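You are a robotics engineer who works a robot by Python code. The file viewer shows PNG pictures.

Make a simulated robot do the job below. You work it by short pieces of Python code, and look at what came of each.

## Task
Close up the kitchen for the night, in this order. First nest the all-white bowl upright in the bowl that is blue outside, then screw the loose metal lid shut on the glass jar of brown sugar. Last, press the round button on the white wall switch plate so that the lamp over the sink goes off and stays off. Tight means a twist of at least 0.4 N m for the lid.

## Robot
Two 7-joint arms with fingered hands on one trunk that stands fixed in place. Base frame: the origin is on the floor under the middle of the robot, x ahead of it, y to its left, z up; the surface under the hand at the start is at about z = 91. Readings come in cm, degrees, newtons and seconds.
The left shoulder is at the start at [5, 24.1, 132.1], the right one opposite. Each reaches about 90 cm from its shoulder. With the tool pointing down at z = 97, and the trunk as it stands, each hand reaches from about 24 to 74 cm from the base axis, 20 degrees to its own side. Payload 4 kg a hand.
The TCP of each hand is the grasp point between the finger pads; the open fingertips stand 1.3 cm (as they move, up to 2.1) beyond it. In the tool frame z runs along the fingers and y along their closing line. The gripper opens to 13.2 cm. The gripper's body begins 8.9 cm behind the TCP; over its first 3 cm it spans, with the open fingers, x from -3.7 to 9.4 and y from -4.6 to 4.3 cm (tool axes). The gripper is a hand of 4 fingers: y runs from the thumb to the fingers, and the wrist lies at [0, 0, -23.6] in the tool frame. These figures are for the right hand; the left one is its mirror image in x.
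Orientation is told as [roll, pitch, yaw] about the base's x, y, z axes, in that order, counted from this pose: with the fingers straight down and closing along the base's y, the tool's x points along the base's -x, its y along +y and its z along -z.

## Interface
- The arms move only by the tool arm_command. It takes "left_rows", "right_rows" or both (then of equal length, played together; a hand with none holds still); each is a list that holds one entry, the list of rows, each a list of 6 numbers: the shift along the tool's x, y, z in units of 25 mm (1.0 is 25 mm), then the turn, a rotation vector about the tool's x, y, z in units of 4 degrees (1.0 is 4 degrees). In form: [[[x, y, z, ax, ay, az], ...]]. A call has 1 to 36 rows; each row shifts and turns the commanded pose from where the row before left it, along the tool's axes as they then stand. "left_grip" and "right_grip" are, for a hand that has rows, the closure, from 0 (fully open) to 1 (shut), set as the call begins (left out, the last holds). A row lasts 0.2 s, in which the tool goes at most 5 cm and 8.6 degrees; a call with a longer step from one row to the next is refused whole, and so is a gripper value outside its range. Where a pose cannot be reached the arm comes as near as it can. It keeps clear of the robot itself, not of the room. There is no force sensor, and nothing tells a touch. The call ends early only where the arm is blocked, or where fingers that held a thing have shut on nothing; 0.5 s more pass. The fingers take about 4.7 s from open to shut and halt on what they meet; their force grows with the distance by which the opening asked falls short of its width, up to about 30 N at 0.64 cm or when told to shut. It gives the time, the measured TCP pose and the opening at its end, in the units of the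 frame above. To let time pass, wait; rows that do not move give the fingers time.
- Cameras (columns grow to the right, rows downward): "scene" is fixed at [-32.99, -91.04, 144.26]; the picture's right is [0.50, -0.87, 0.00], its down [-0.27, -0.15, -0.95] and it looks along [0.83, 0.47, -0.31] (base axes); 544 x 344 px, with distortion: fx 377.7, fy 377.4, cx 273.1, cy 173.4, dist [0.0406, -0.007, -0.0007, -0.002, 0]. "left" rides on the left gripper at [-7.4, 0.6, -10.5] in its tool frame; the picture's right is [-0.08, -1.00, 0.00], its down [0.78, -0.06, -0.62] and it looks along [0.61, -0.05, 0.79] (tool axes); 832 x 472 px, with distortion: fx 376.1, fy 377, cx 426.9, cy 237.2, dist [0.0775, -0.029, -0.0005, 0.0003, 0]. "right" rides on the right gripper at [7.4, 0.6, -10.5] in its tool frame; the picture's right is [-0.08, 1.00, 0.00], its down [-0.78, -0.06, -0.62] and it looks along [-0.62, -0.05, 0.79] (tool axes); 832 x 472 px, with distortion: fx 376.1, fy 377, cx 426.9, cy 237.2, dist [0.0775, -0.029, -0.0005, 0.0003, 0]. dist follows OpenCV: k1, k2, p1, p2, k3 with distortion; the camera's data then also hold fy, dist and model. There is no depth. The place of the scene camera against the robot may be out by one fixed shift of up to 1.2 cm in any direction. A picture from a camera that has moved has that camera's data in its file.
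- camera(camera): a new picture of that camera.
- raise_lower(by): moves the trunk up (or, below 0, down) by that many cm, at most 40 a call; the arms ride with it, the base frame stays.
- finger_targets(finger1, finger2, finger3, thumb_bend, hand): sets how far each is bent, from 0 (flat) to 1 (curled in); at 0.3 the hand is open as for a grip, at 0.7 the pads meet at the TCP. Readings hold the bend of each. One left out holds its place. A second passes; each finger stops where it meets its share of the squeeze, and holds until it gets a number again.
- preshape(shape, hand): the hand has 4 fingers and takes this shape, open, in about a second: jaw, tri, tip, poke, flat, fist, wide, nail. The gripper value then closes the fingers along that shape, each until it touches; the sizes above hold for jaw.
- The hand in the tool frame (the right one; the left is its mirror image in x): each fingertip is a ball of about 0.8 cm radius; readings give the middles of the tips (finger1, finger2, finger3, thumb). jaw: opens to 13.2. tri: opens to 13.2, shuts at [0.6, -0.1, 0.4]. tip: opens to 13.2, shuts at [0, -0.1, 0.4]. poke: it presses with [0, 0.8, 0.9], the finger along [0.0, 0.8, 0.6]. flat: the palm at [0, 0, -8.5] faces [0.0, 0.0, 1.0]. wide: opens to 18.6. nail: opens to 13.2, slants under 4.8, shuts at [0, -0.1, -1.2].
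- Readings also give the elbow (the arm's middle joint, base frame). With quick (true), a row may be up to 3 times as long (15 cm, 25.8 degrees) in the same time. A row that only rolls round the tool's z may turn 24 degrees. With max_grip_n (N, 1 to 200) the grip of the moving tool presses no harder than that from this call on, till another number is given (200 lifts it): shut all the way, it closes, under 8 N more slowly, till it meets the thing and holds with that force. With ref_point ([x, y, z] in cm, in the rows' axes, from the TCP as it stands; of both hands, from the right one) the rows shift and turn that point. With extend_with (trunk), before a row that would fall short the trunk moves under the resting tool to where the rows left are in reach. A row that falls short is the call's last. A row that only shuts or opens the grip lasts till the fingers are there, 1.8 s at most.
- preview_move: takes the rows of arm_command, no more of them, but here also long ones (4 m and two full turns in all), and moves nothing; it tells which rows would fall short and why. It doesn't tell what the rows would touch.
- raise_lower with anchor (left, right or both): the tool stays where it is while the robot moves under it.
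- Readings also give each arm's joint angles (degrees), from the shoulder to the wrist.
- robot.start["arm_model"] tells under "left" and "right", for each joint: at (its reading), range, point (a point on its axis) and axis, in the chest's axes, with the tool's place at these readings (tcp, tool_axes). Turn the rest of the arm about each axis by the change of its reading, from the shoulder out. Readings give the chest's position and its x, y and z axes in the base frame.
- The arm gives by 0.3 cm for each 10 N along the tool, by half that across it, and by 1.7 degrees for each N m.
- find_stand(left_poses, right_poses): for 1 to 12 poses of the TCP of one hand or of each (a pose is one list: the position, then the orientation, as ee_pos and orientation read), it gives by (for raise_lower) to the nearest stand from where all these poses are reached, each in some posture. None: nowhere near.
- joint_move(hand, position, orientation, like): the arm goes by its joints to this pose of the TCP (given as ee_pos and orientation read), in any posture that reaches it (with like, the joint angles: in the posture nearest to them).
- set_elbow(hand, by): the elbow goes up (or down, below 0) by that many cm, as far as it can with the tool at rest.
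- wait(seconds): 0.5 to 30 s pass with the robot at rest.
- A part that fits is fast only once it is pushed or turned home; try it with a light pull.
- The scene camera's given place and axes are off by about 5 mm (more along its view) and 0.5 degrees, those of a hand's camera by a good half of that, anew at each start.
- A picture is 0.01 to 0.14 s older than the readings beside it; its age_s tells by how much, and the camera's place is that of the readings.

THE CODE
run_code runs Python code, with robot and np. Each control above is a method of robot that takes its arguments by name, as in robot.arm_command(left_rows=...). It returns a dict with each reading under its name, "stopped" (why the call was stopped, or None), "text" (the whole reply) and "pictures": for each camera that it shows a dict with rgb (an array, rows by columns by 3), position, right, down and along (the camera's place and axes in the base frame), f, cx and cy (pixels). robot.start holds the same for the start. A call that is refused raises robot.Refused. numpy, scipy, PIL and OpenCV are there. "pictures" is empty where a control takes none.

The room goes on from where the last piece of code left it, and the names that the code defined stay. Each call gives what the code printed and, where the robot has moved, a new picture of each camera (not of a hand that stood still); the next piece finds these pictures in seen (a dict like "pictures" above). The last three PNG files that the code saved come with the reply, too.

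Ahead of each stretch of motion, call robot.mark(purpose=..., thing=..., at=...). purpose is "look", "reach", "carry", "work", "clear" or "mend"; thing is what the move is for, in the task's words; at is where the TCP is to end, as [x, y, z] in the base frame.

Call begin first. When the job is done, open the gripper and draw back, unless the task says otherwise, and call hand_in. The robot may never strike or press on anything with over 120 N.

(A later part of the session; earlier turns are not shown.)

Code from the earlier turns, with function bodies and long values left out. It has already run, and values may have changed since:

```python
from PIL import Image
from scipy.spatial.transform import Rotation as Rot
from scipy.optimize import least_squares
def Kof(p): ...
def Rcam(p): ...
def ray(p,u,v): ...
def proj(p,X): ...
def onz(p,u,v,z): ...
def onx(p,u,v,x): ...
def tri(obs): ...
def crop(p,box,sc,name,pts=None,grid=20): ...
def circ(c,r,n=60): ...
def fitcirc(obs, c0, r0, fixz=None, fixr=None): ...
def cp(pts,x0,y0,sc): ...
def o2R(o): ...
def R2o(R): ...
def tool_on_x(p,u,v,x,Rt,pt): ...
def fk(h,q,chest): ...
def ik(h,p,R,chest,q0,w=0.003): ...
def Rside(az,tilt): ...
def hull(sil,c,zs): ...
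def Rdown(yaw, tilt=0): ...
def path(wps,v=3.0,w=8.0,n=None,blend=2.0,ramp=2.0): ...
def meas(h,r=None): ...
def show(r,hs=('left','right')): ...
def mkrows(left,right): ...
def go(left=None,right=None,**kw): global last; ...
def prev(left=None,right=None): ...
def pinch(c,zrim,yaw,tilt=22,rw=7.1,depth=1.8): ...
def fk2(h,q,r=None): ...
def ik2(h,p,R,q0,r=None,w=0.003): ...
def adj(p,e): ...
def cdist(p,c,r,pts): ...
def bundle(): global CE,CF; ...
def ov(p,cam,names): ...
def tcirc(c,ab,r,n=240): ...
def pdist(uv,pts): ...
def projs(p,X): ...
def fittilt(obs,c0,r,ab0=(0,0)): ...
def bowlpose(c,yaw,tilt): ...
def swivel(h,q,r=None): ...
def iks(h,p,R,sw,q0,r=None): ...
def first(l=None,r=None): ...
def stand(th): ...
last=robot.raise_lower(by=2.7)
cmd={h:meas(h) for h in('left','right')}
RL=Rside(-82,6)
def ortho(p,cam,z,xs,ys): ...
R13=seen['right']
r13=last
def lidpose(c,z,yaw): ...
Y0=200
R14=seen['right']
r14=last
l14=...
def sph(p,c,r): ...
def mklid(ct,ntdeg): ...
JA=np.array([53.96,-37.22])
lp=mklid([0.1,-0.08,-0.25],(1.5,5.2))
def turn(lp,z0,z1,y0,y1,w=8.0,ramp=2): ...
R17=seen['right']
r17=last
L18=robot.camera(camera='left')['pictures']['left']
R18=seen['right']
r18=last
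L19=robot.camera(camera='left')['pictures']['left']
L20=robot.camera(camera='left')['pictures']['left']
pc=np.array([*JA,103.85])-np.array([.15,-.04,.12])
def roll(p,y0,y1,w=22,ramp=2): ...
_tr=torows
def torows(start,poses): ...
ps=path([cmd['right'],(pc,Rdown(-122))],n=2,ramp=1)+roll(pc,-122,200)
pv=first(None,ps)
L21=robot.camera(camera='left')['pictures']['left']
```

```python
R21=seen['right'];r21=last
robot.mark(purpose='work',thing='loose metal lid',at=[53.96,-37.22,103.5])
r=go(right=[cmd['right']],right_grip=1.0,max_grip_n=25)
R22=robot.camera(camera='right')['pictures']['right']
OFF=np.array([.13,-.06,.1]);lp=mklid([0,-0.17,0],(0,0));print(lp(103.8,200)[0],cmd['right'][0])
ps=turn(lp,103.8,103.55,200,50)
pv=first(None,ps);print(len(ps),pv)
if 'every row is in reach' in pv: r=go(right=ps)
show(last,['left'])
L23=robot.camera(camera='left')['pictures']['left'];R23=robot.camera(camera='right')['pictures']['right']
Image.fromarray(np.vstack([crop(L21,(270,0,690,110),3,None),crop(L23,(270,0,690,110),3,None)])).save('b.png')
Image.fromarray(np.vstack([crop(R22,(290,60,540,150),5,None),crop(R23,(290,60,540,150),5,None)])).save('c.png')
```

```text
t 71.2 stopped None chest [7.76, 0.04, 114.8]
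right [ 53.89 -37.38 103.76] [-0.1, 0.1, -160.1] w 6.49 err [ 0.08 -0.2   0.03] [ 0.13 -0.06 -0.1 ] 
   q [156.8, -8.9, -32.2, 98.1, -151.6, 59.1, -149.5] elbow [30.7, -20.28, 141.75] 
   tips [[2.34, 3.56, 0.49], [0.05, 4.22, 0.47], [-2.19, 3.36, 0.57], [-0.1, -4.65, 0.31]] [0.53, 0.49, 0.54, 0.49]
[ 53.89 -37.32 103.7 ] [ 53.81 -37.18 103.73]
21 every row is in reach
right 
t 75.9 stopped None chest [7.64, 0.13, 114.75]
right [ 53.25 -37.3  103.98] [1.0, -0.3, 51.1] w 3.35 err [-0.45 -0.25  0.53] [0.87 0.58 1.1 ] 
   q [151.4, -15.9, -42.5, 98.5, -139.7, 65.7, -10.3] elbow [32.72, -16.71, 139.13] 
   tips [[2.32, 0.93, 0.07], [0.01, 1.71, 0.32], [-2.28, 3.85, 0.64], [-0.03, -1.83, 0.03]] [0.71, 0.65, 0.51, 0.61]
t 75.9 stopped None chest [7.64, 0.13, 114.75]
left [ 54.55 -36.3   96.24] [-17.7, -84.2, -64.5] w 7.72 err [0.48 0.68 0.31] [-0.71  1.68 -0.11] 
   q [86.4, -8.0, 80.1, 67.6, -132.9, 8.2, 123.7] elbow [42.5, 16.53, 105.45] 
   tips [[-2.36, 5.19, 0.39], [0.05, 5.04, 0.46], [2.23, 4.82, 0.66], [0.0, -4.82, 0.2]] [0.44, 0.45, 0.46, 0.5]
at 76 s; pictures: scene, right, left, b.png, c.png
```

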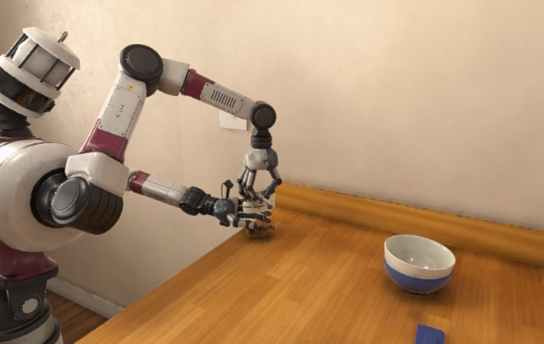

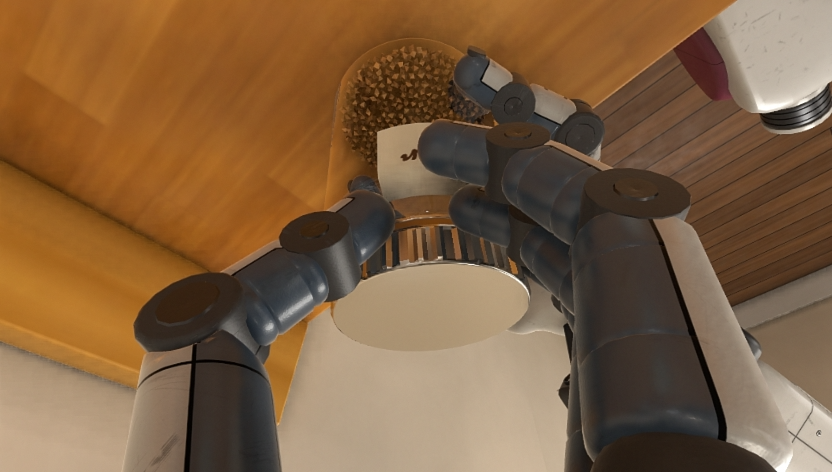

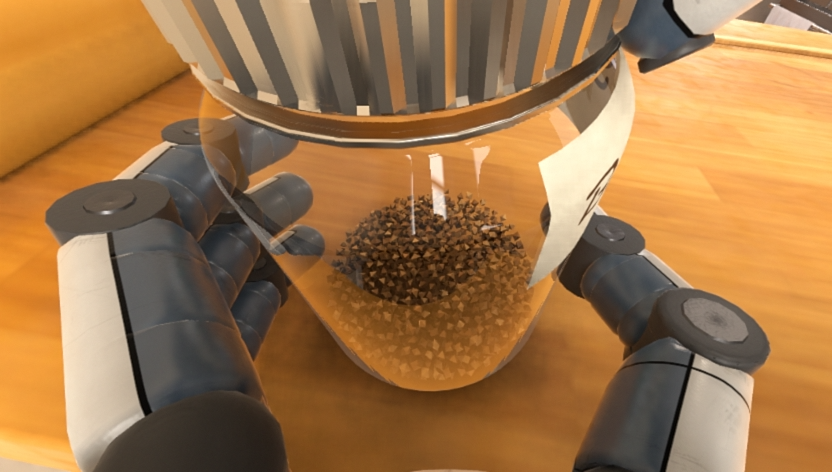

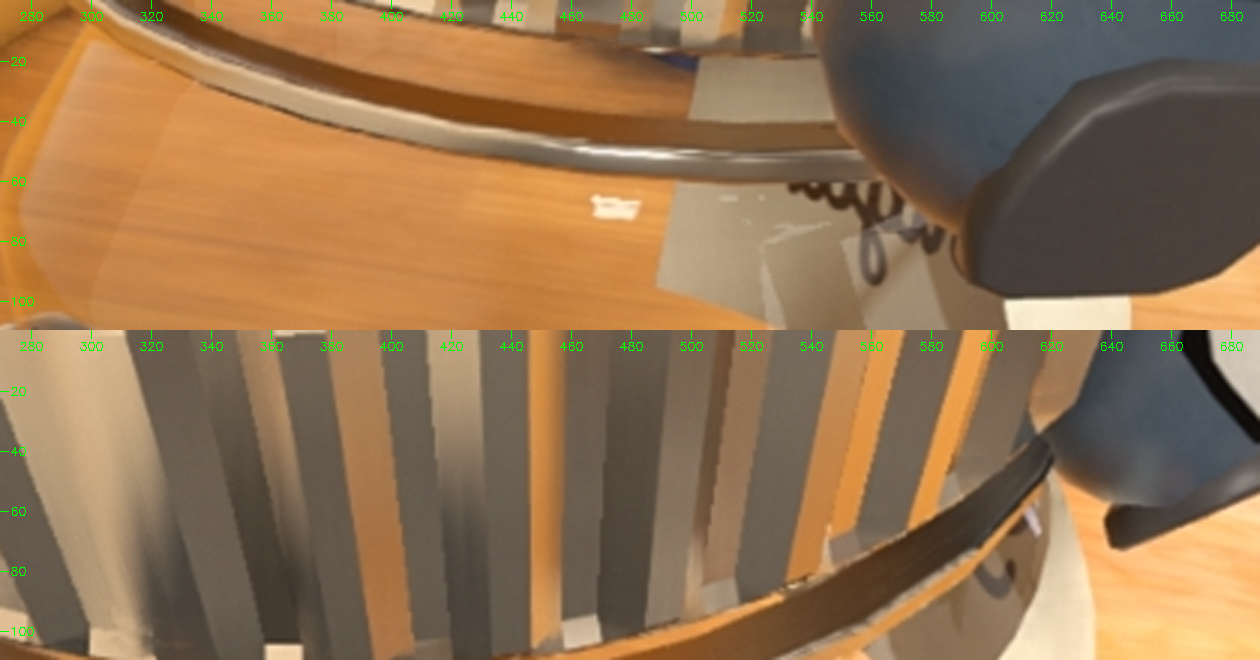

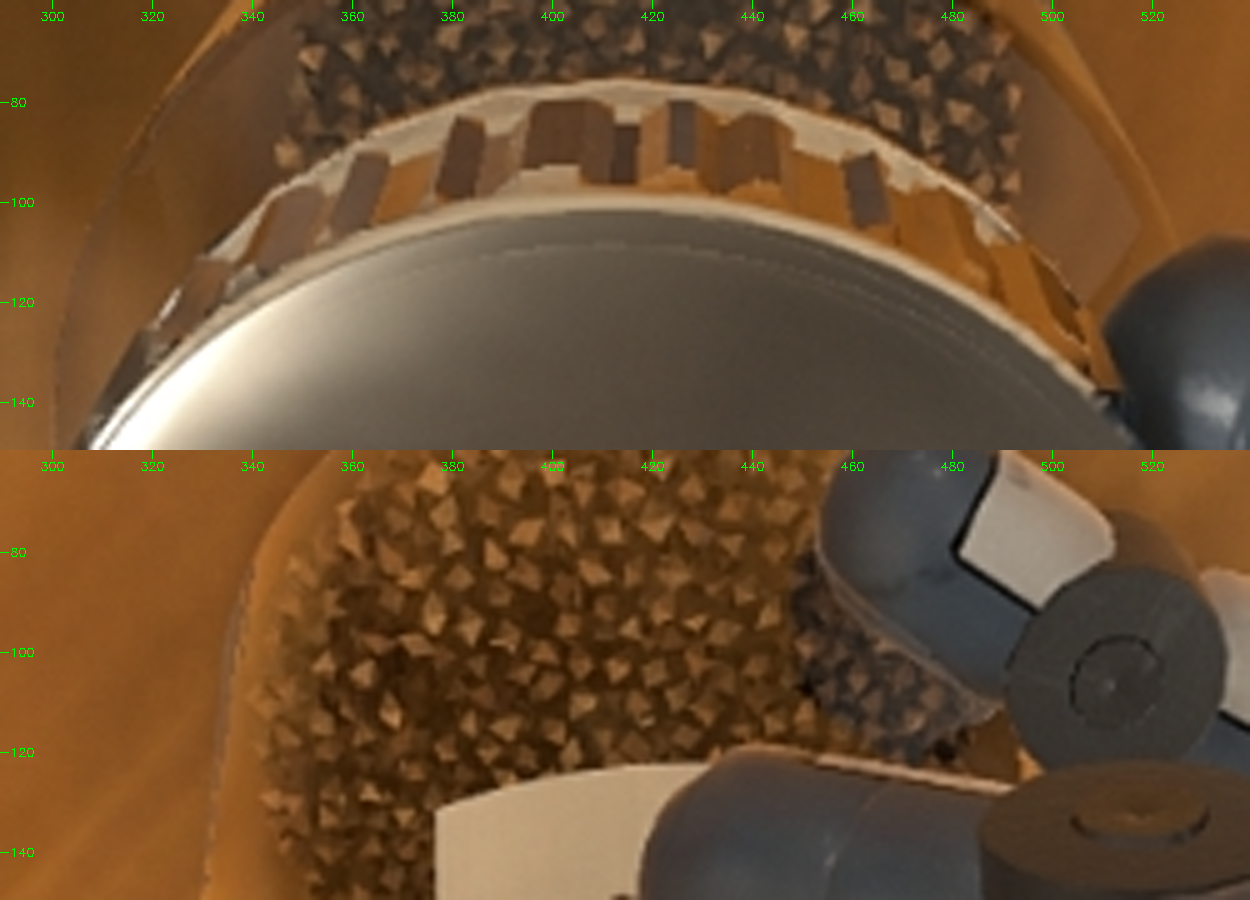

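```python
S23=seen['scene'];r23=last
crop(R23,(300,20,620,370),3,'a.png');crop(L23,(0,0,832,472),2,'b.png',grid=50);crop(S23,(205,150,315,250),9,'c.png')
```

```text
at 76 s; pictures: a.png, b.png, c.png
```

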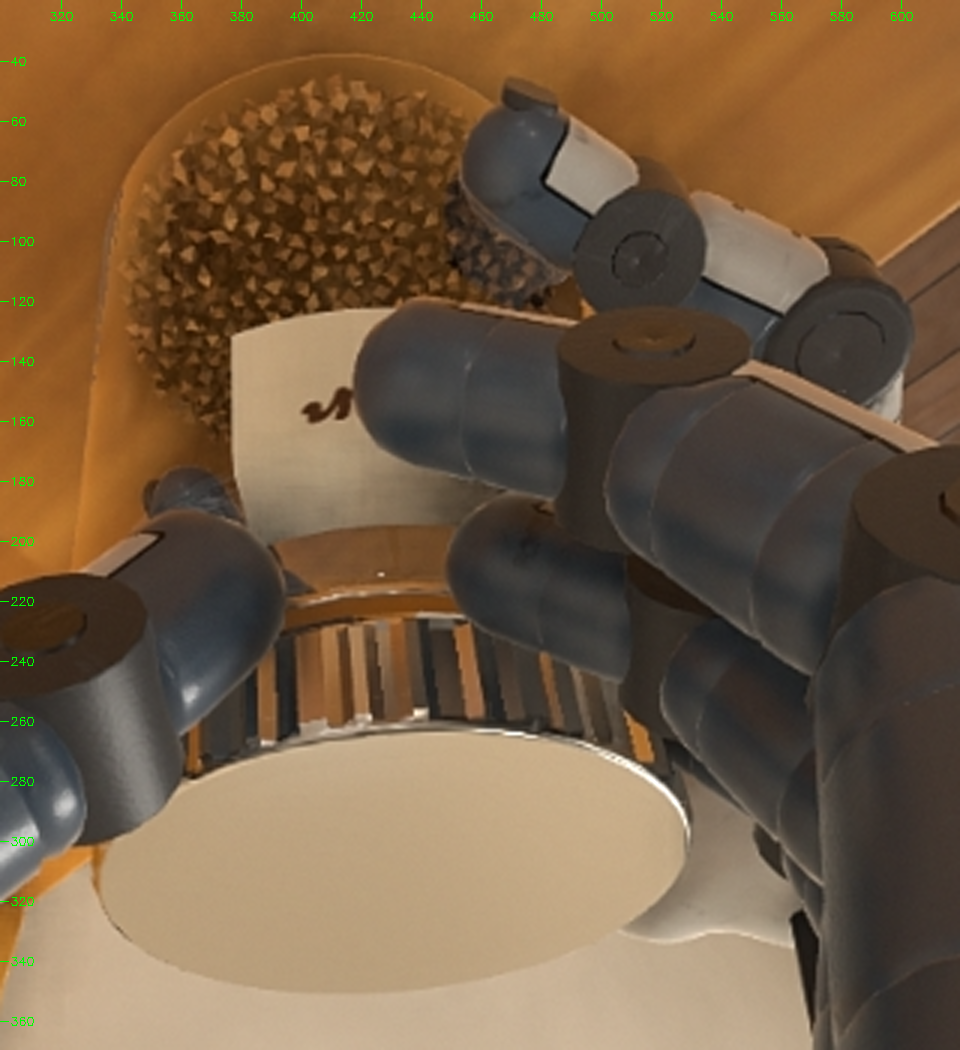

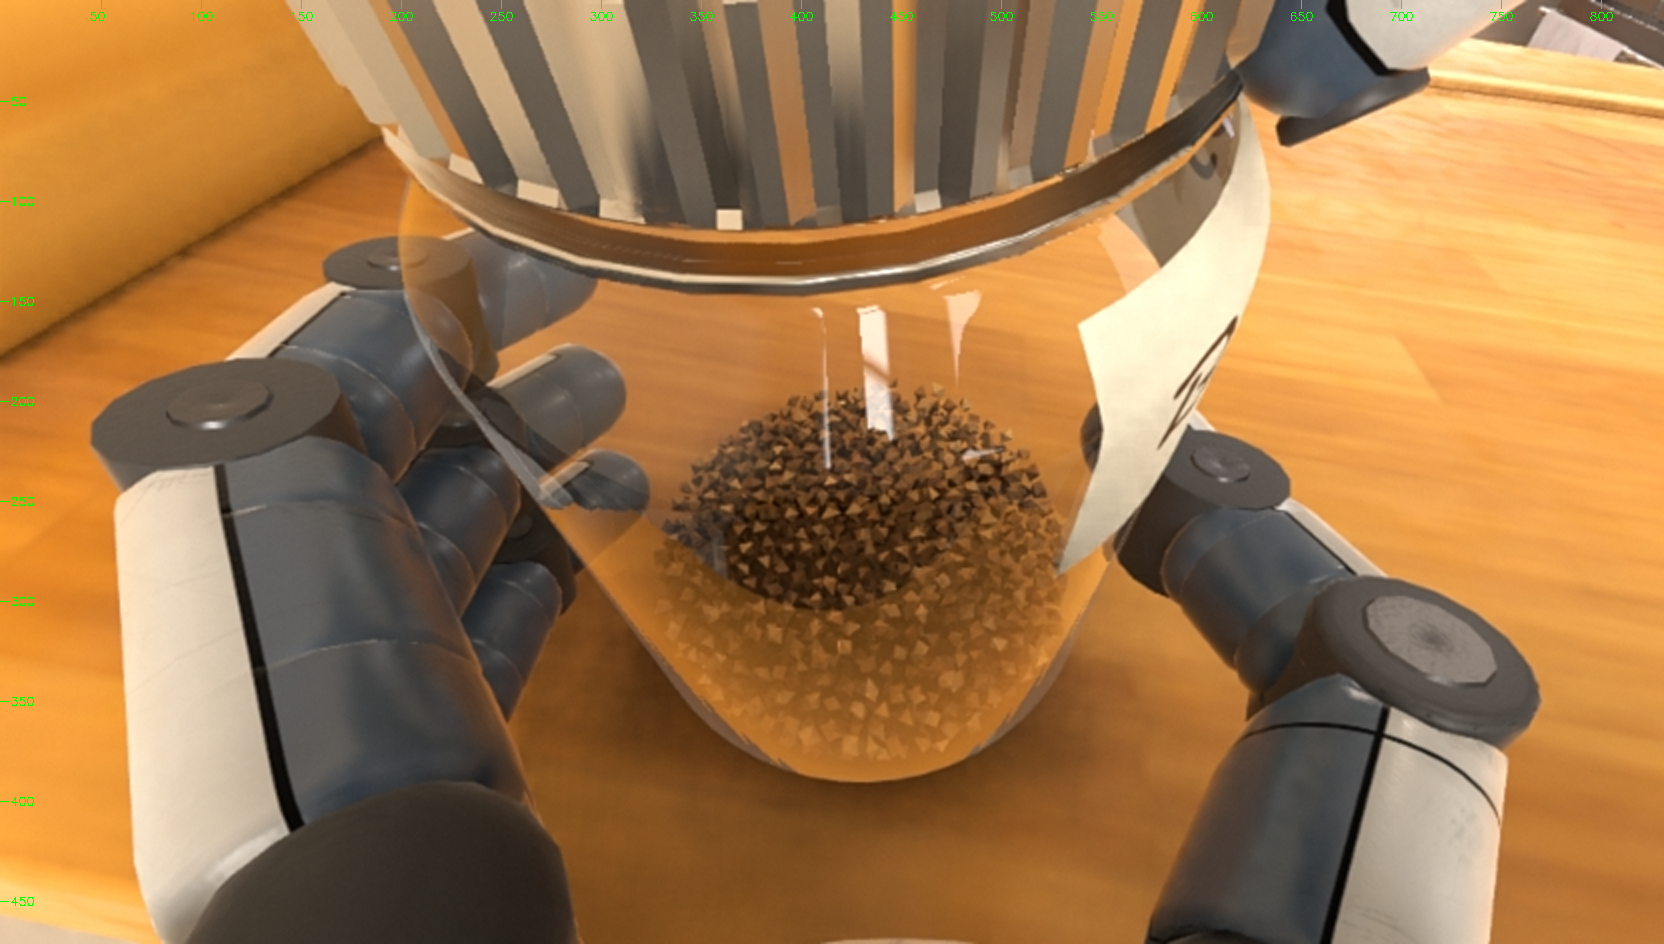

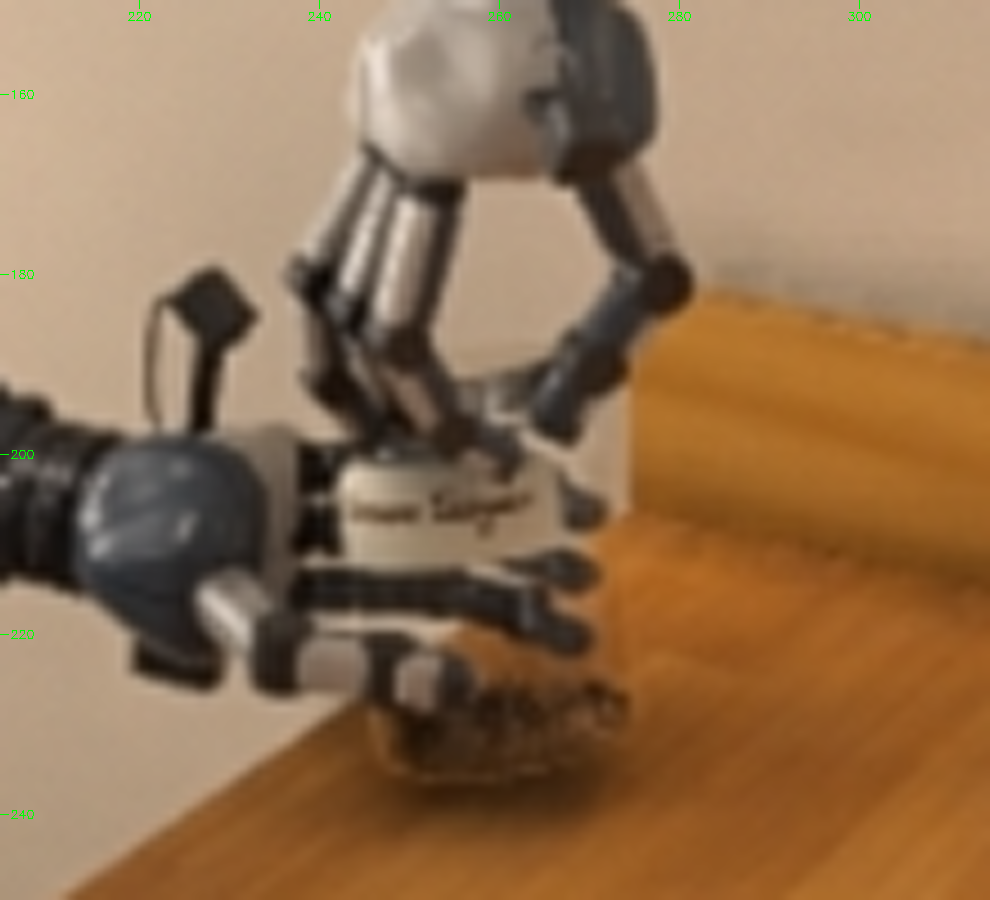

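```python
l23=cp([(93,880),(110,925),(170,968),(260,990),(370,994),(490,975),(600,938),(665,890),(692,830),(670,782),(600,742),(500,725),(400,725),(300,742),(200,775)],300,20,3)
g23=cp([(385,135),(440,197),(520,245),(620,280),(760,295),(900,279),(1030,236),(1130,186),(1220,115)],0,0,2)
b23=cp([(170,122),(250,72),(350,53),(440,68),(490,95)],300,20,3)
bl23=cp([(720,722),(790,769),(860,782),(930,770),(1000,736)],0,0,2)
def jarfit(obs,x0):
    def res(d):
        x=x0+d;n=Rot.from_rotvec(np.radians([x[3],x[4],0])).apply([0,0,1])
        return np.concatenate([w*pdist(projs(adj(p,CE[c]),tcirc(x[:3]+n*h,x[3:5],r_)),pts) for c,p,pts,h,r_,w in obs])
    b=np.array([2,2,2,15,15.]);f=least_squares(res,np.zeros(5),bounds=(-b,b),x_scale=[.3,.3,.3,2,2],loss='soft_l1');x=x0+f.x
    n=Rot.from_rotvec(np.radians([x[3],x[4],0])).apply([0,0,1]);print('base',x[:3],'tilt',x[3:],np.hypot(*x[3:]),'n',n,'top',x[:3]+12.8*n,'low',x[2]-4.1*np.hypot(*n[:2]),'rms',np.sqrt(np.mean(f.fun**2)));return x[:3],n
jb,jn=jarfit([('right',R23,l23,12.8,3.8,1),('left',L23,g23,11.05,3.86,.15),('right',R23,b23,.3,4.35,.4),('left',L23,bl23,.3,4.35,.4)],np.array([54.3,-37,92.2,-13,9.]))
fittilt([('right',R23,l23)],jb+12.8*jn,3.8,(-13,9))
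for h in('left','right'):
    p_,R_=meas(h);T=p_+np.array(last[h+'_fingertips'])@R_.T;D=T-jb;hh=D@jn;rad=D-np.outer(hh,jn)
    print(h,T,'h',hh,'r',np.linalg.norm(rad,axis=1),'az',np.degrees(np.arctan2(rad[:,1],rad[:,0])))
```

```text
base [ 53.9  -36.87  91.99] tilt [-12.97   7.39] 14.924301074233334 n [0.13 0.22 0.97] top [ 55.53 -34.01 104.36] low 90.93655062256155 rms 0.9719257580555102
centre [ 55.5  -34.06 104.42] tilt [-13.61   6.65] 15.2 rms 0.3263066321575525
left [[ 59.84 -36.19  98.39]
 [ 59.6  -36.06  95.99]
 [ 59.31 -36.09  93.81]
 [ 49.8  -37.16  96.37]] h [7.09 4.77 2.62 3.64] r [5.14 5.13 5.13 4.77] az [ -10.14   -2.83    2.27 -166.45]
right [[ 51.07 -38.52 103.91]
 [ 51.91 -36.23 103.69]
 [ 51.68 -33.1  103.42]
 [ 54.69 -38.43 103.92]] h [10.79 11.19 11.6  11.28] r [6.03 3.99 3.89 4.25] az [-136.01 -151.44  162.32  -98.99]
at 76 s; pictures: none, as the robot has not moved
```

```python
robot.mark(purpose='mend',thing='glass jar of brown sugar',at=[float(x) for x in cmd['right'][0]])
r=go(right=[cmd['right']],right_grip=0.18,max_grip_n=200)
show(last,['left']);r24=last
L24=robot.camera(camera='left')['pictures']['left'];R24=robot.camera(camera='right')['pictures']['right']
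crop(R24,(280,10,600,360),3,'a.png');crop(L24,(0,0,832,472),2,'b.png',grid=50)
```

```text
t 78.0 stopped None chest [7.88, -0.1, 114.79]
right [ 53.77 -37.21 103.63] [0.0, -0.1, 50.1] w 11.04 err [ 0.07 -0.16  0.18] [ 0.08 -0.06  0.1 ] 
   q [151.0, -16.8, -42.4, 98.7, -138.7, 64.5, -9.3] elbow [32.63, -16.1, 138.79] 
   tips [[2.25, 6.11, 0.54], [0.01, 6.33, 0.55], [-2.3, 6.27, 0.51], [-0.04, -6.37, 0.34]] [0.38, 0.37, 0.37, 0.36]
t 78.0 stopped None chest [7.88, -0.1, 114.79]
left [ 54.27 -37.1   95.97] [2.6, -83.6, -84.4] w 7.74 err [ 0.2  -0.12  0.04] [ 0.43 -0.23  0.18] 
   q [85.2, -8.4, 81.8, 68.3, -134.3, 5.3, 121.3] elbow [42.07, 15.94, 105.04] 
   tips [[-2.35, 4.93, 0.57], [-0.06, 4.79, 0.54], [2.26, 4.73, 0.45], [-0.03, -4.95, 0.21]] [0.45, 0.46, 0.47, 0.48]
at 78 s; pictures: scene, right, left, a.png, b.png
```

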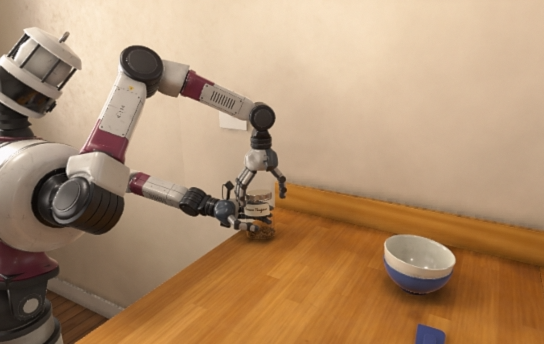

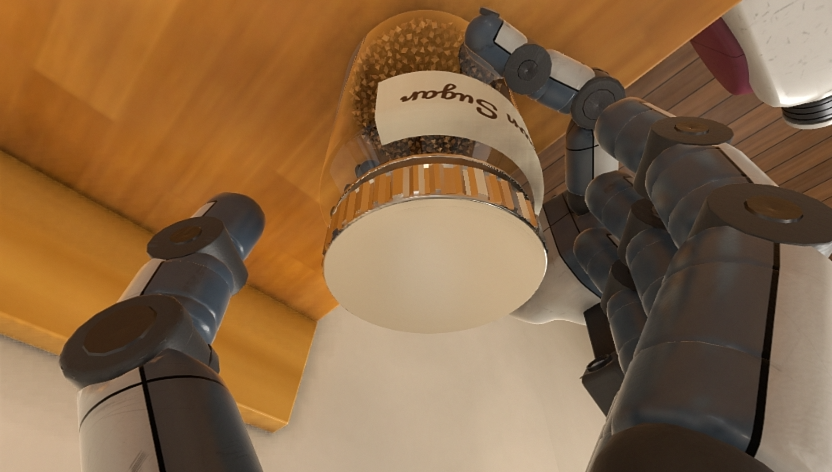

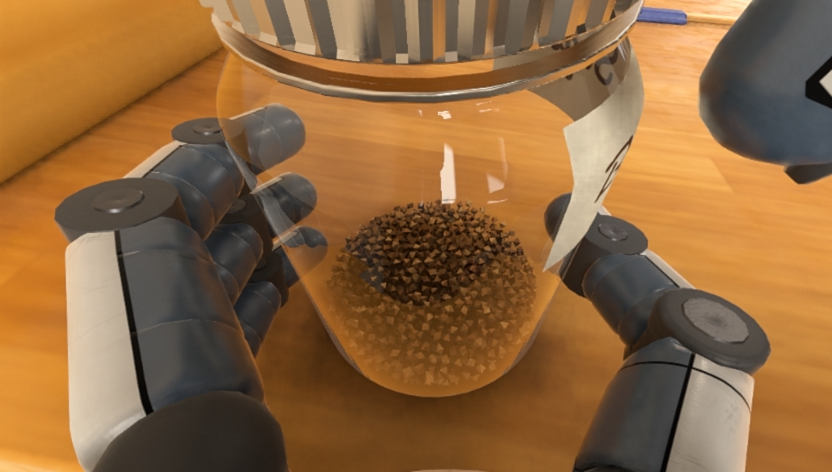

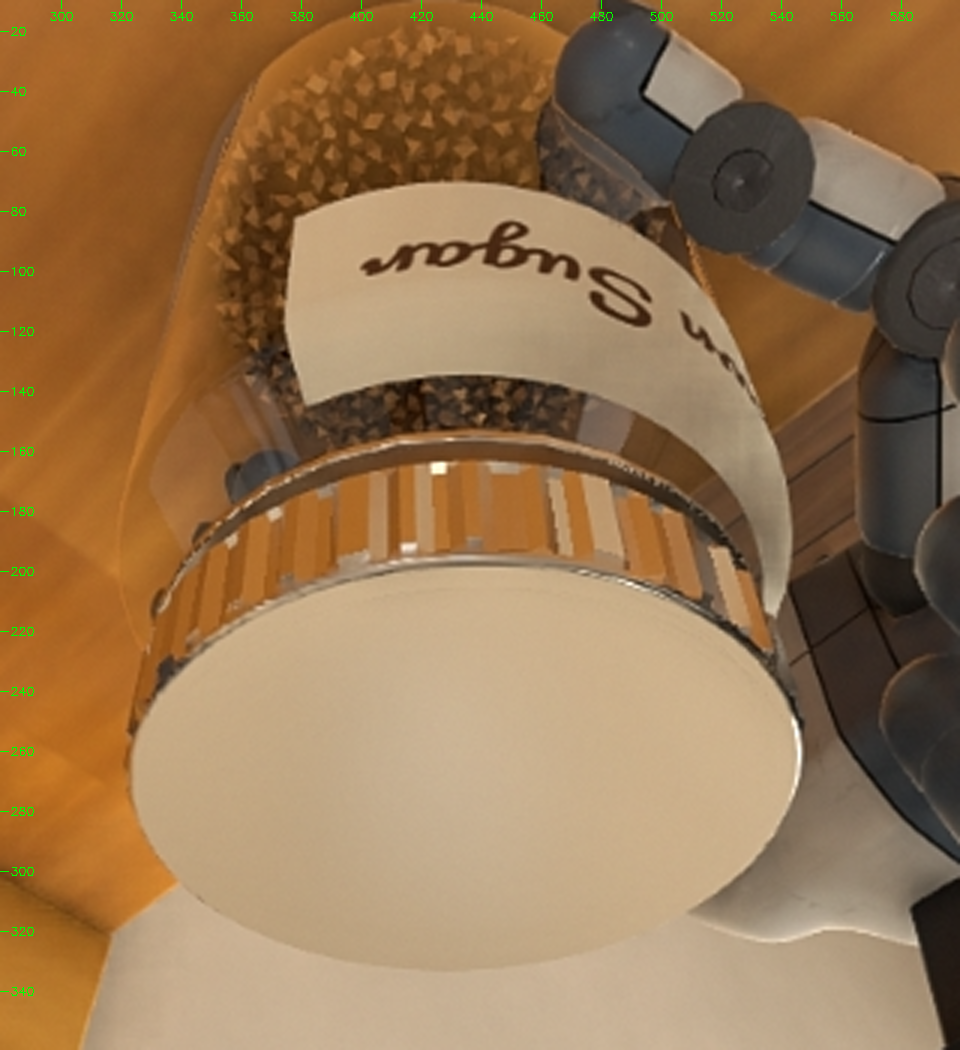

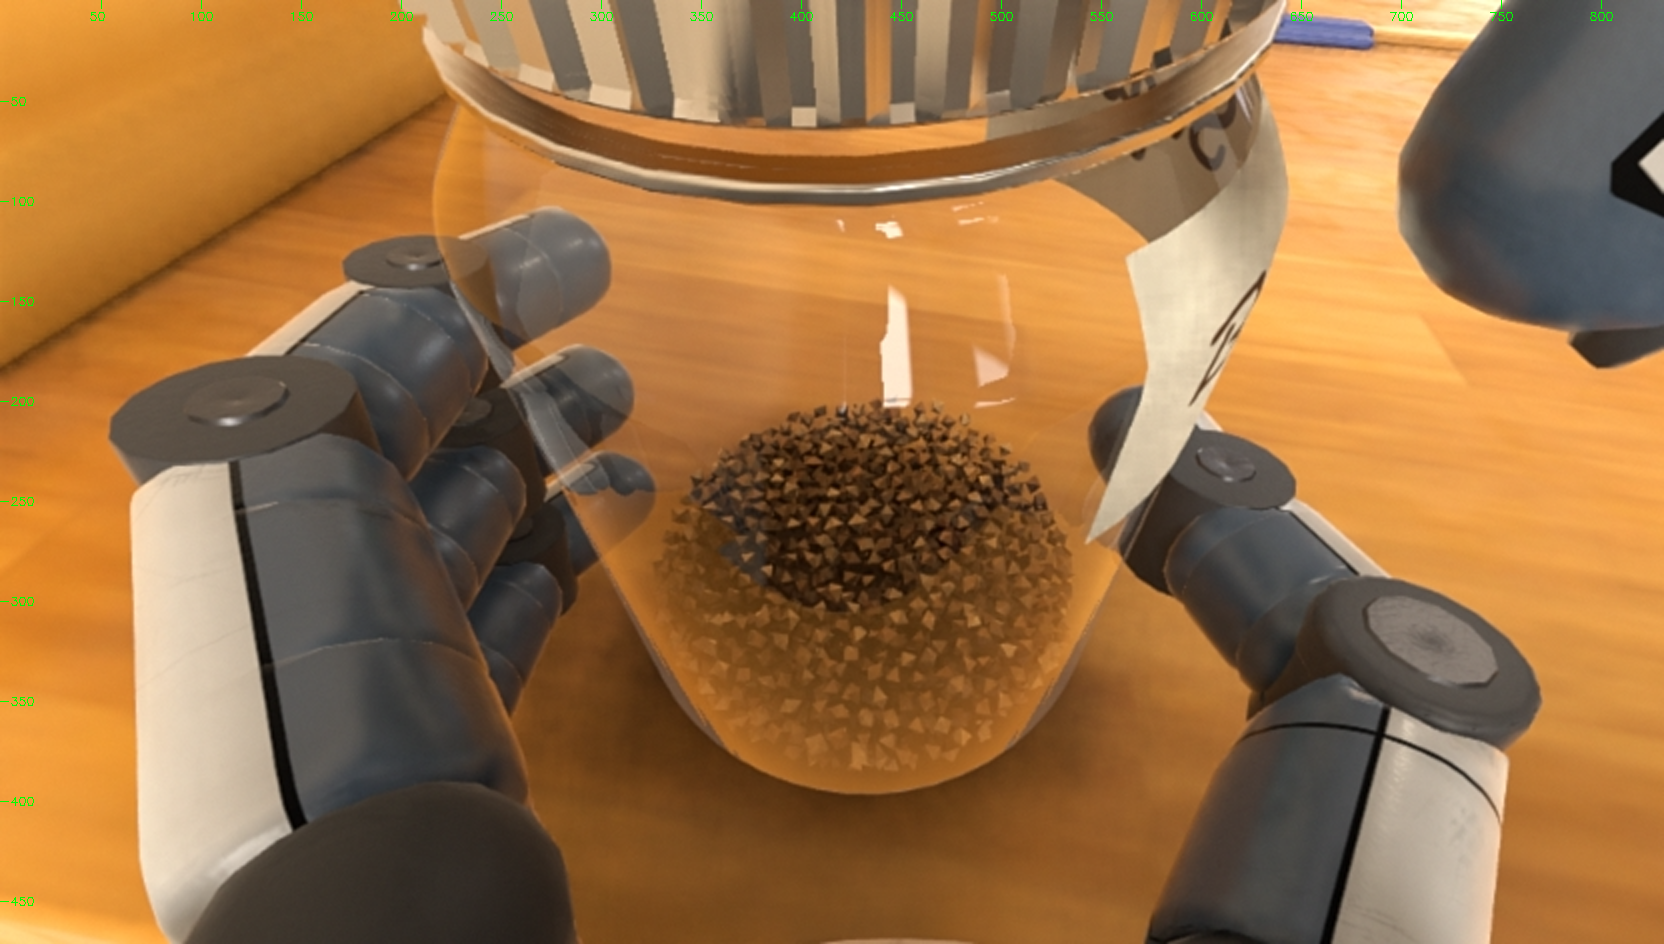

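```python
l24=cp([(128,770),(145,840),(210,912),(310,955),(440,972),(570,956),(680,918),(765,850),(802,760),(780,680),(700,607),(590,566),(470,555),(350,573),(240,620),(165,688)],280,10,3)
g24=cp([(425,40),(460,100),(560,160),(680,191),(820,205),(950,197),(1070,170),(1180,126),(1255,65)],0,0,2)
b24=cp([(258,80),(320,28),(420,0),(500,12),(550,38)],280,10,3)
bl24=cp([(720,745),(790,783),(865,795),(940,782),(1010,745)],0,0,2)
jb,jn=jarfit([('right',R24,l24,12.8,3.8,1),('left',L24,g24,11.05,3.86,.15),('right',R24,b24,.3,4.35,.4),('left',L24,bl24,.3,4.35,.4)],np.array([54,-37,91.6,-7,4.]))
fittilt([('right',R24,l24)],jb+12.8*jn,3.8,(-7,4))
for h in('left','right'):
    p_,R_=meas(h);T=p_+np.array(last[h+'_fingertips'])@R_.T;D=T-jb;hh=D@jn;rad=D-np.outer(hh,jn)
    print(h,'h',hh,'r',np.linalg.norm(rad,axis=1),'az',np.degrees(np.arctan2(rad[:,1],rad[:,0])))
```

```text
base [ 53.73 -37.13  91.74] tilt [-7.24  4.43] 8.48640017775256 n [0.08 0.13 0.99] top [ 54.71 -35.52 104.4 ] low 91.13159668608525 rms 0.7009831698137909
centre [ 54.74 -35.48 104.35] tilt [-7.34  3.76] 8.2 rms 0.42854577240348246
left h [6.87 4.65 2.41 3.72] r [5.09 5.03 5.1  4.84] az [ -10.78   -4.66    2.38 -163.69]
right h [11.02 11.35 11.73 11.29] r [6.99 6.24 5.96 6.9 ] az [174.   155.9  134.74 -53.66]
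at 78 s; pictures: none, as the robot has not moved
```

```python
robot.mark(purpose='mend',thing='glass jar of brown sugar',at=[float(x) for x in cmd['left'][0]])
r=go(left=[cmd['left']],left_grip=0.30)
r25=last
L25=robot.camera(camera='left')['pictures']['left'];R25=robot.camera(camera='right')['pictures']['right']
crop(R25,(280,50,550,320),4,'a.png')
```

```text
t 79.3 stopped None chest [7.87, -0.1, 114.79]
left [ 54.25 -37.14  95.95] [0.7, -83.8, -82.5] w 9.31 err [ 0.18 -0.16  0.02] [ 0.21 -0.05  0.2 ] 
   q [85.0, -8.4, 81.9, 68.2, -134.3, 5.5, 121.3] elbow [41.98, 16.0, 104.94] 
   tips [[-2.3, 5.5, 0.48], [0.07, 5.41, 0.57], [2.29, 5.44, 0.62], [0.02, -5.6, 0.29]] [0.42, 0.42, 0.42, 0.42]
at 79 s; pictures: scene, left, a.png
```

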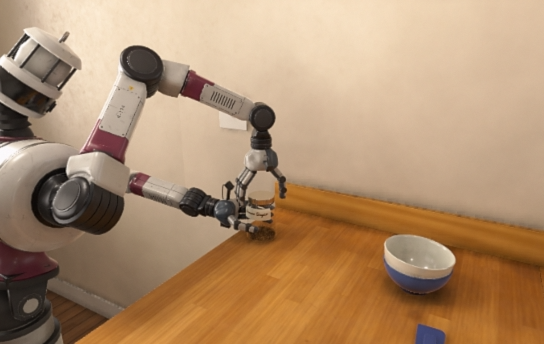

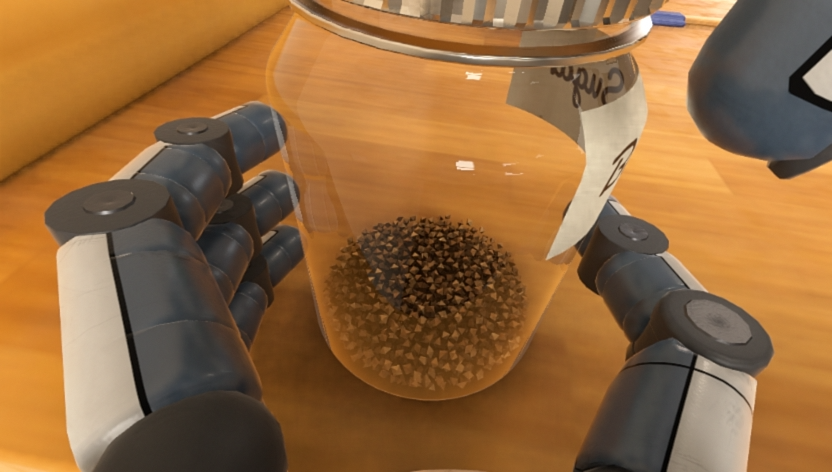

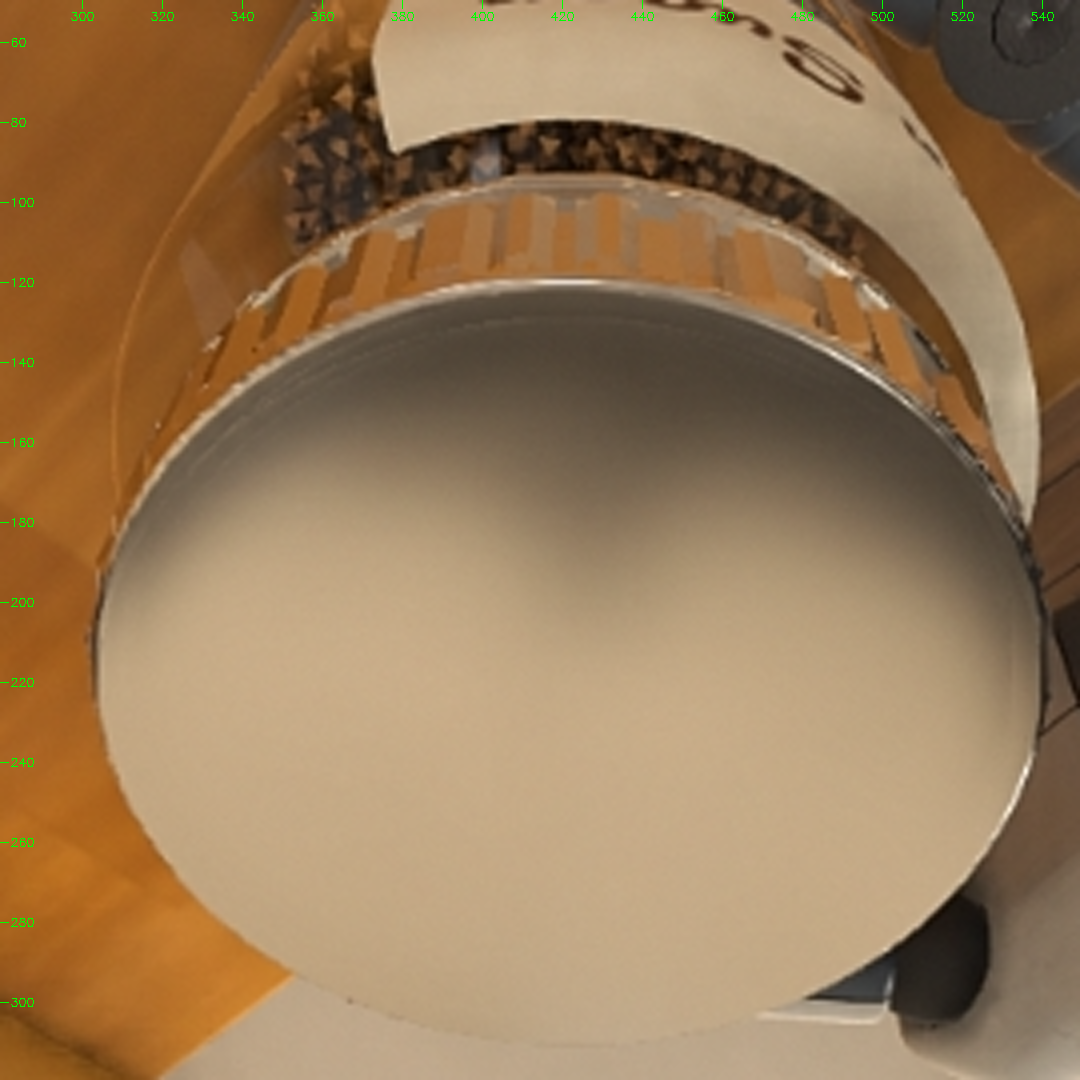

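```python
l25=cp([(97,660),(112,560),(165,460),(250,375),(360,315),(470,286),(580,277),(700,292),(820,338),(920,402),(1000,495),(1040,620),(1030,770),(980,870),(890,955),(750,1020),(580,1046),(430,1026),(300,972),(190,885),(120,775)],280,50,4)
c,n=fittilt([('right',R25,l25)],[54,-37,103.9],3.8)
c2=least_squares(lambda x:cdist(adj(R25,CE['right']),x,3.8,l25),[54,-37,103.9]).x;print(c2)
JA=c2[:2].copy();OFF=meas('right')[0]-cmd['right'][0];print(OFF)
lp=mklid([0,-0.15,0],(0,0));ZG=c2[2]-0.15
LP=np.array([*JA,95.9])-0.35*RL[:,2]+0.2*RL[:,1]-np.array([.1,-.12,0]);print(LP,cmd['left'][0],lp(ZG,50)[0])
robot.mark(purpose='mend',thing='loose metal lid',at=[float(x) for x in lp(ZG,50)[0]])
r=go(left=path([cmd['left'],(LP,RL)],n=2,ramp=1),right=path([cmd['right'],lp(ZG,50)],n=2,ramp=1),right_grip=0.3,left_grip=0.3)
```

```text
centre [ 53.86 -37.01 103.92] tilt [ 1.  -0.1] 1.0 rms 0.3687622771359492
[ 53.84 -37.02 103.96]
[ 0.07 -0.16  0.15]
[ 53.89 -36.53  95.94] [ 54.07 -36.98  95.93] [ 53.65 -36.77 103.66]
t 80.2 stopped None chest [7.6, -0.07, 114.93]
left [ 53.81 -36.5   95.84] [0.8, -83.8, -82.6] w 9.39 err [-0.08  0.03 -0.1 ] [ 0.21 -0.06  0.2 ] 
   q [84.2, -7.5, 82.6, 69.6, -134.4, 4.8, 120.5] elbow [41.92, 16.81, 104.97] 
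   tips [[-2.3, 5.5, 0.48], [0.07, 5.41, 0.57], [2.29, 5.44, 0.62], [0.02, -5.6, 0.29]] [0.42, 0.42, 0.42, 0.42]
right [ 53.62 -36.8  103.93] [0.0, -0.1, 50.1] w 9.69 err [-0.03 -0.03  0.27] [ 0.08 -0.06  0.1 ] 
   q [151.9, -16.2, -40.9, 99.0, -140.1, 63.8, -8.0] elbow [32.24, -16.43, 139.35] 
   tips [[2.36, 5.42, 0.56], [0.09, 5.55, 0.47], [-2.24, 5.47, 0.53], [0.01, -5.76, 0.37]] [0.42, 0.42, 0.41, 0.4]
at 80 s; pictures: scene, right, left
```

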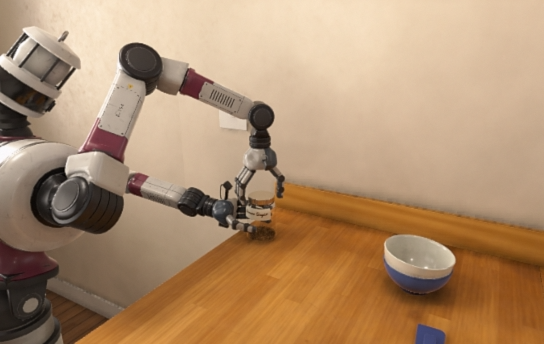

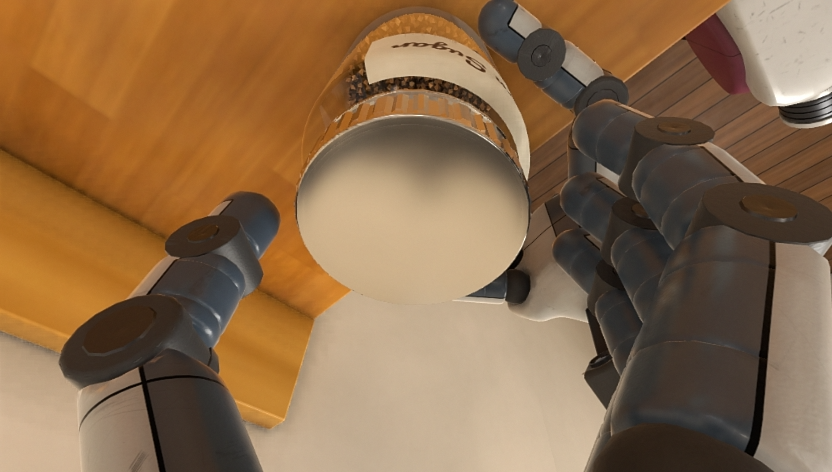

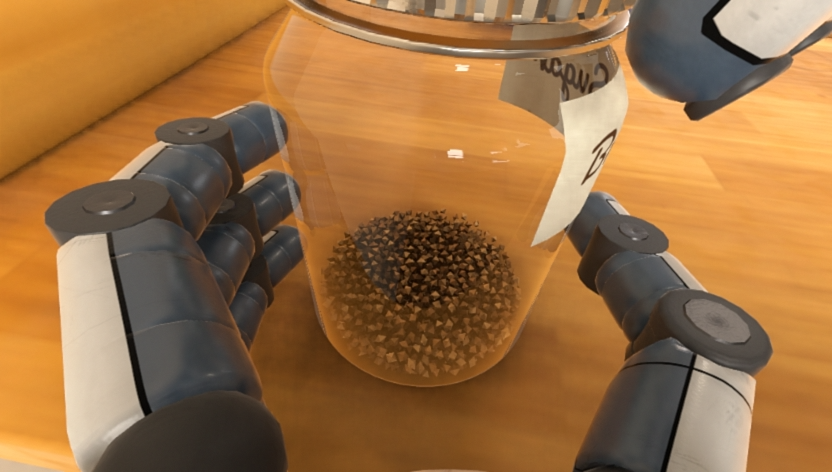

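```python
R26=seen['right'];L26=seen['left'];r26=last
crop(R26,(280,50,550,320),4,'a.png',proj(adj(R26,CE['right']),circ(c2,3.8,90)))
crop(R21,(280,50,550,320),4,'b.png')
```

```text
at 80 s; pictures: a.png, b.png
```

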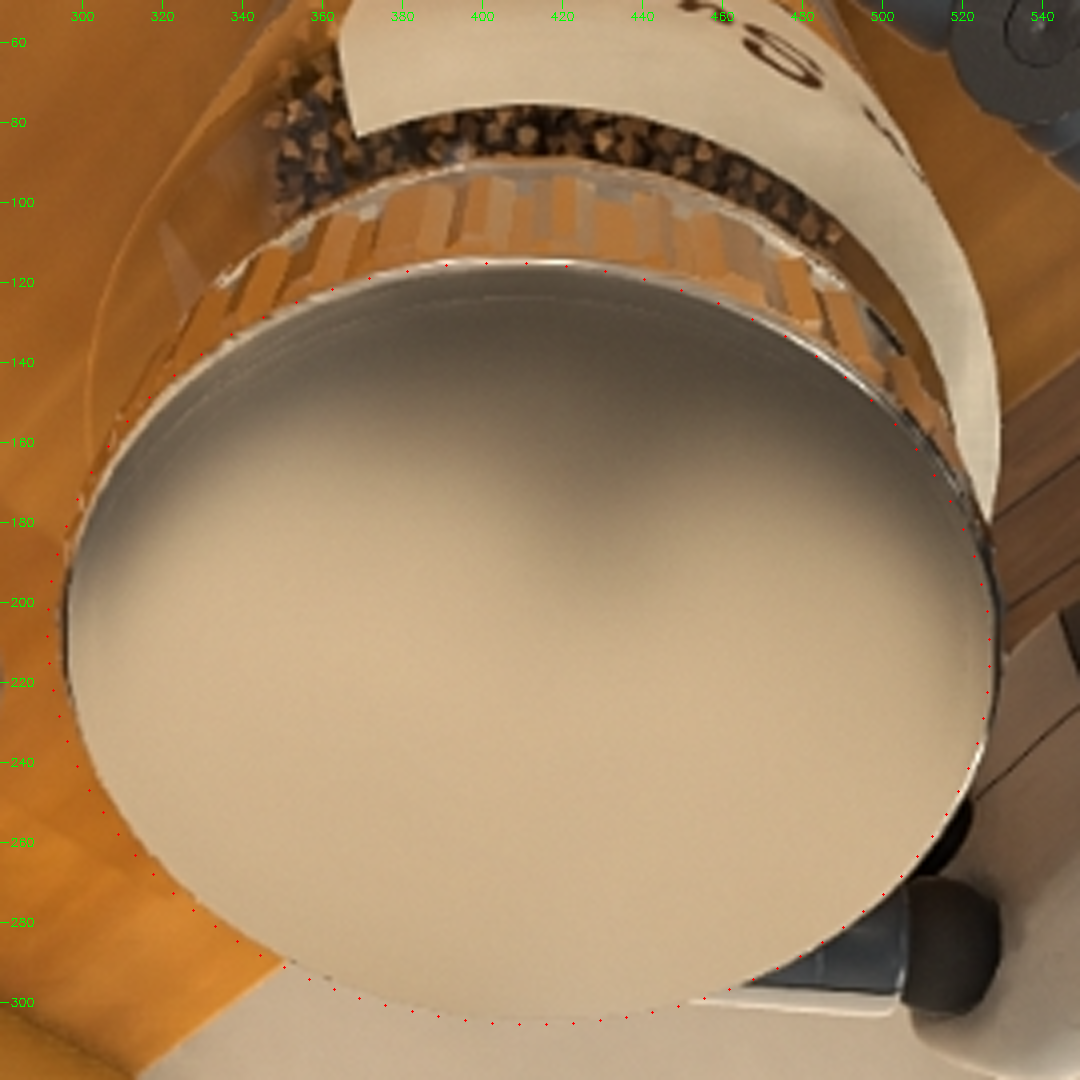

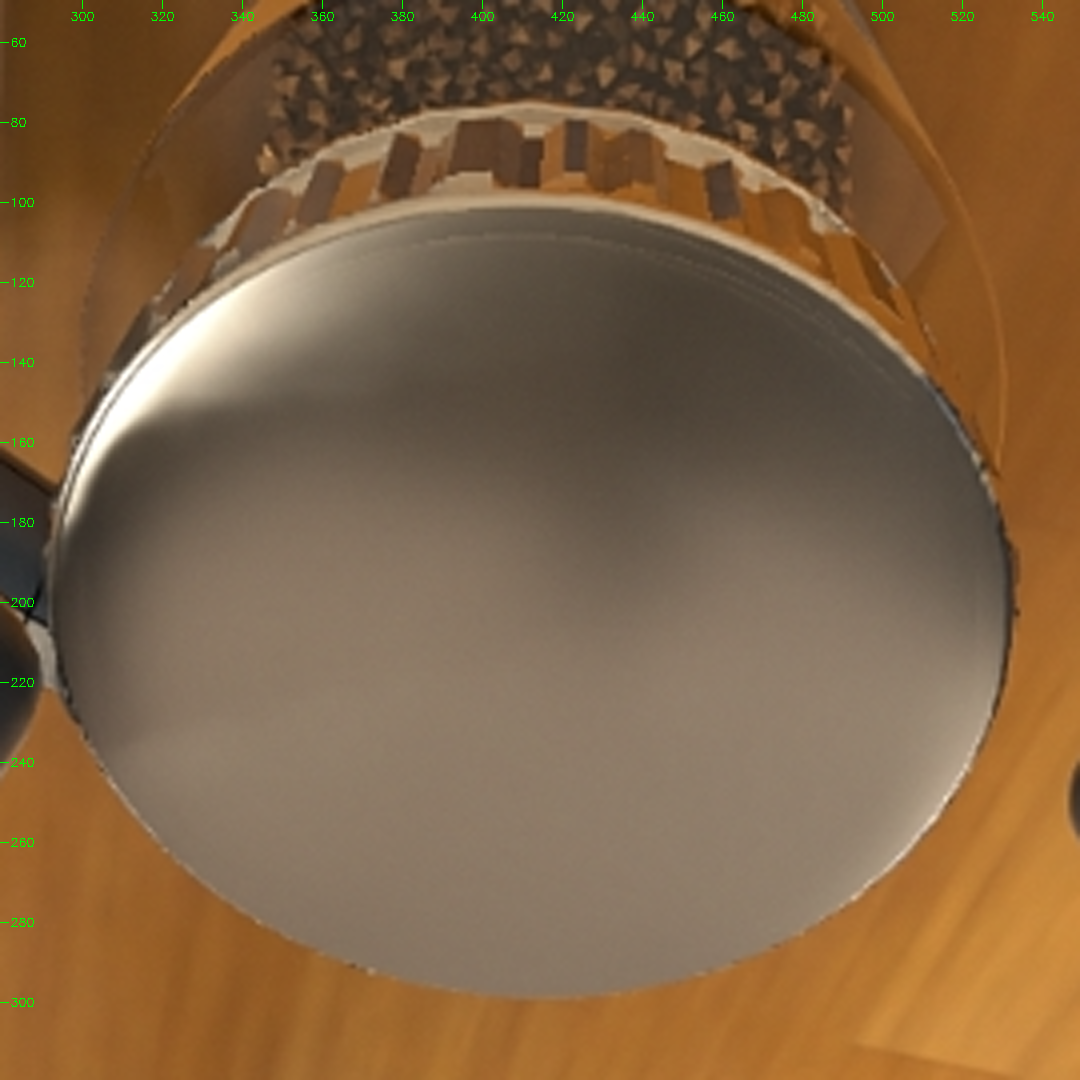

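```python
for nm,P_,r_ in(('13',R13,r13),('14',R14,r14),('17',R17,r17),('18',R18,r18),('21',R21,r21),('25',R25,r25),('26',R26,r26)):
    p_,R_=meas('right',r_);print(nm,p_,R_.T@(P_['position']-p_),np.round(R_.T@P_['along'],3)*100,np.round(R_.T@P_['right'],3)*100,P_['cx'],P_['cy'],P_['f'])
l26=cp([(63,620),(76,530),(125,432),(210,350),(320,290),(430,262),(520,255),(640,266),(760,308),(870,378),(950,465),(997,600),(988,740),(945,830),(850,920),(700,995),(540,1020),(400,1003),(280,957),(170,872),(95,760)],280,50,4)
l21=cp([(48,600),(62,500),(110,400),(190,312),(290,245),(400,205),(530,191),(640,203),(760,244),(860,310),(950,410),(1010,580),(1000,700),(955,795),(865,890),(720,972),(545,998),(400,979),(270,926),(160,838),(85,735)],280,50,4)
for P_,pts,r_ in((R14,l14,r14),(R21,l21,r21),(R25,l25,r25),(R26,l26,r26)):
    c=least_squares(lambda x:cdist(adj(P_,CE['right']),x,3.8,pts),[54,-37,103.9]).x;p_,R_=meas('right',r_);print(c,R_.T@(c-p_))
```

```text
13 [ 36.94 -40.26  92.47] [  7.32   0.74 -10.51] [-61.4  -4.6  78.8] [-7.5 99.7 -0. ] 426.9 237.2 376.1
14 [ 54.19 -37.6  105.05] [  7.23   0.6  -10.48] [-61.4  -5.   78.7] [-7.8 99.7  0.2] 426.9 237.2 376.1
17 [ 53.93 -37.12 104.17] [  7.45   0.86 -10.42] [-61.5  -4.7  78.7] [-7.7 99.7 -0. ] 426.9 237.2 376.1
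18 [ 54.05 -37.   103.82] [  7.64   0.53 -10.53] [-61.6  -4.7  78.7] [-7.5 99.7  0. ] 426.9 237.2 376.1
21 [ 53.86 -37.31 103.83] [  7.38   0.67 -10.53] [-61.4  -4.8  78.8] [-7.7 99.7  0.1] 426.9 237.2 376.1
25 [ 53.77 -37.21 103.6 ] [  7.48   0.56 -10.45] [-61.6  -4.9  78.6] [-7.7 99.7  0.2] 426.9 237.2 376.1
26 [ 53.62 -36.8  103.93] [  7.64   0.61 -10.36] [-61.5  -4.9  78.7] [-7.7 99.7  0.2] 426.9 237.2 376.1
[ 54.19 -37.41 105.06] [ 0.07 -0.18 -0.01]
[ 54.02 -37.16 104.02] [ 0.21 -0.09 -0.19]
[ 53.84 -37.02 103.96] [-0.19  0.07 -0.36]
[ 53.74 -36.98 103.92] [ 0.06 -0.2   0.01]
at 80 s; pictures: none, as the robot has not moved
```

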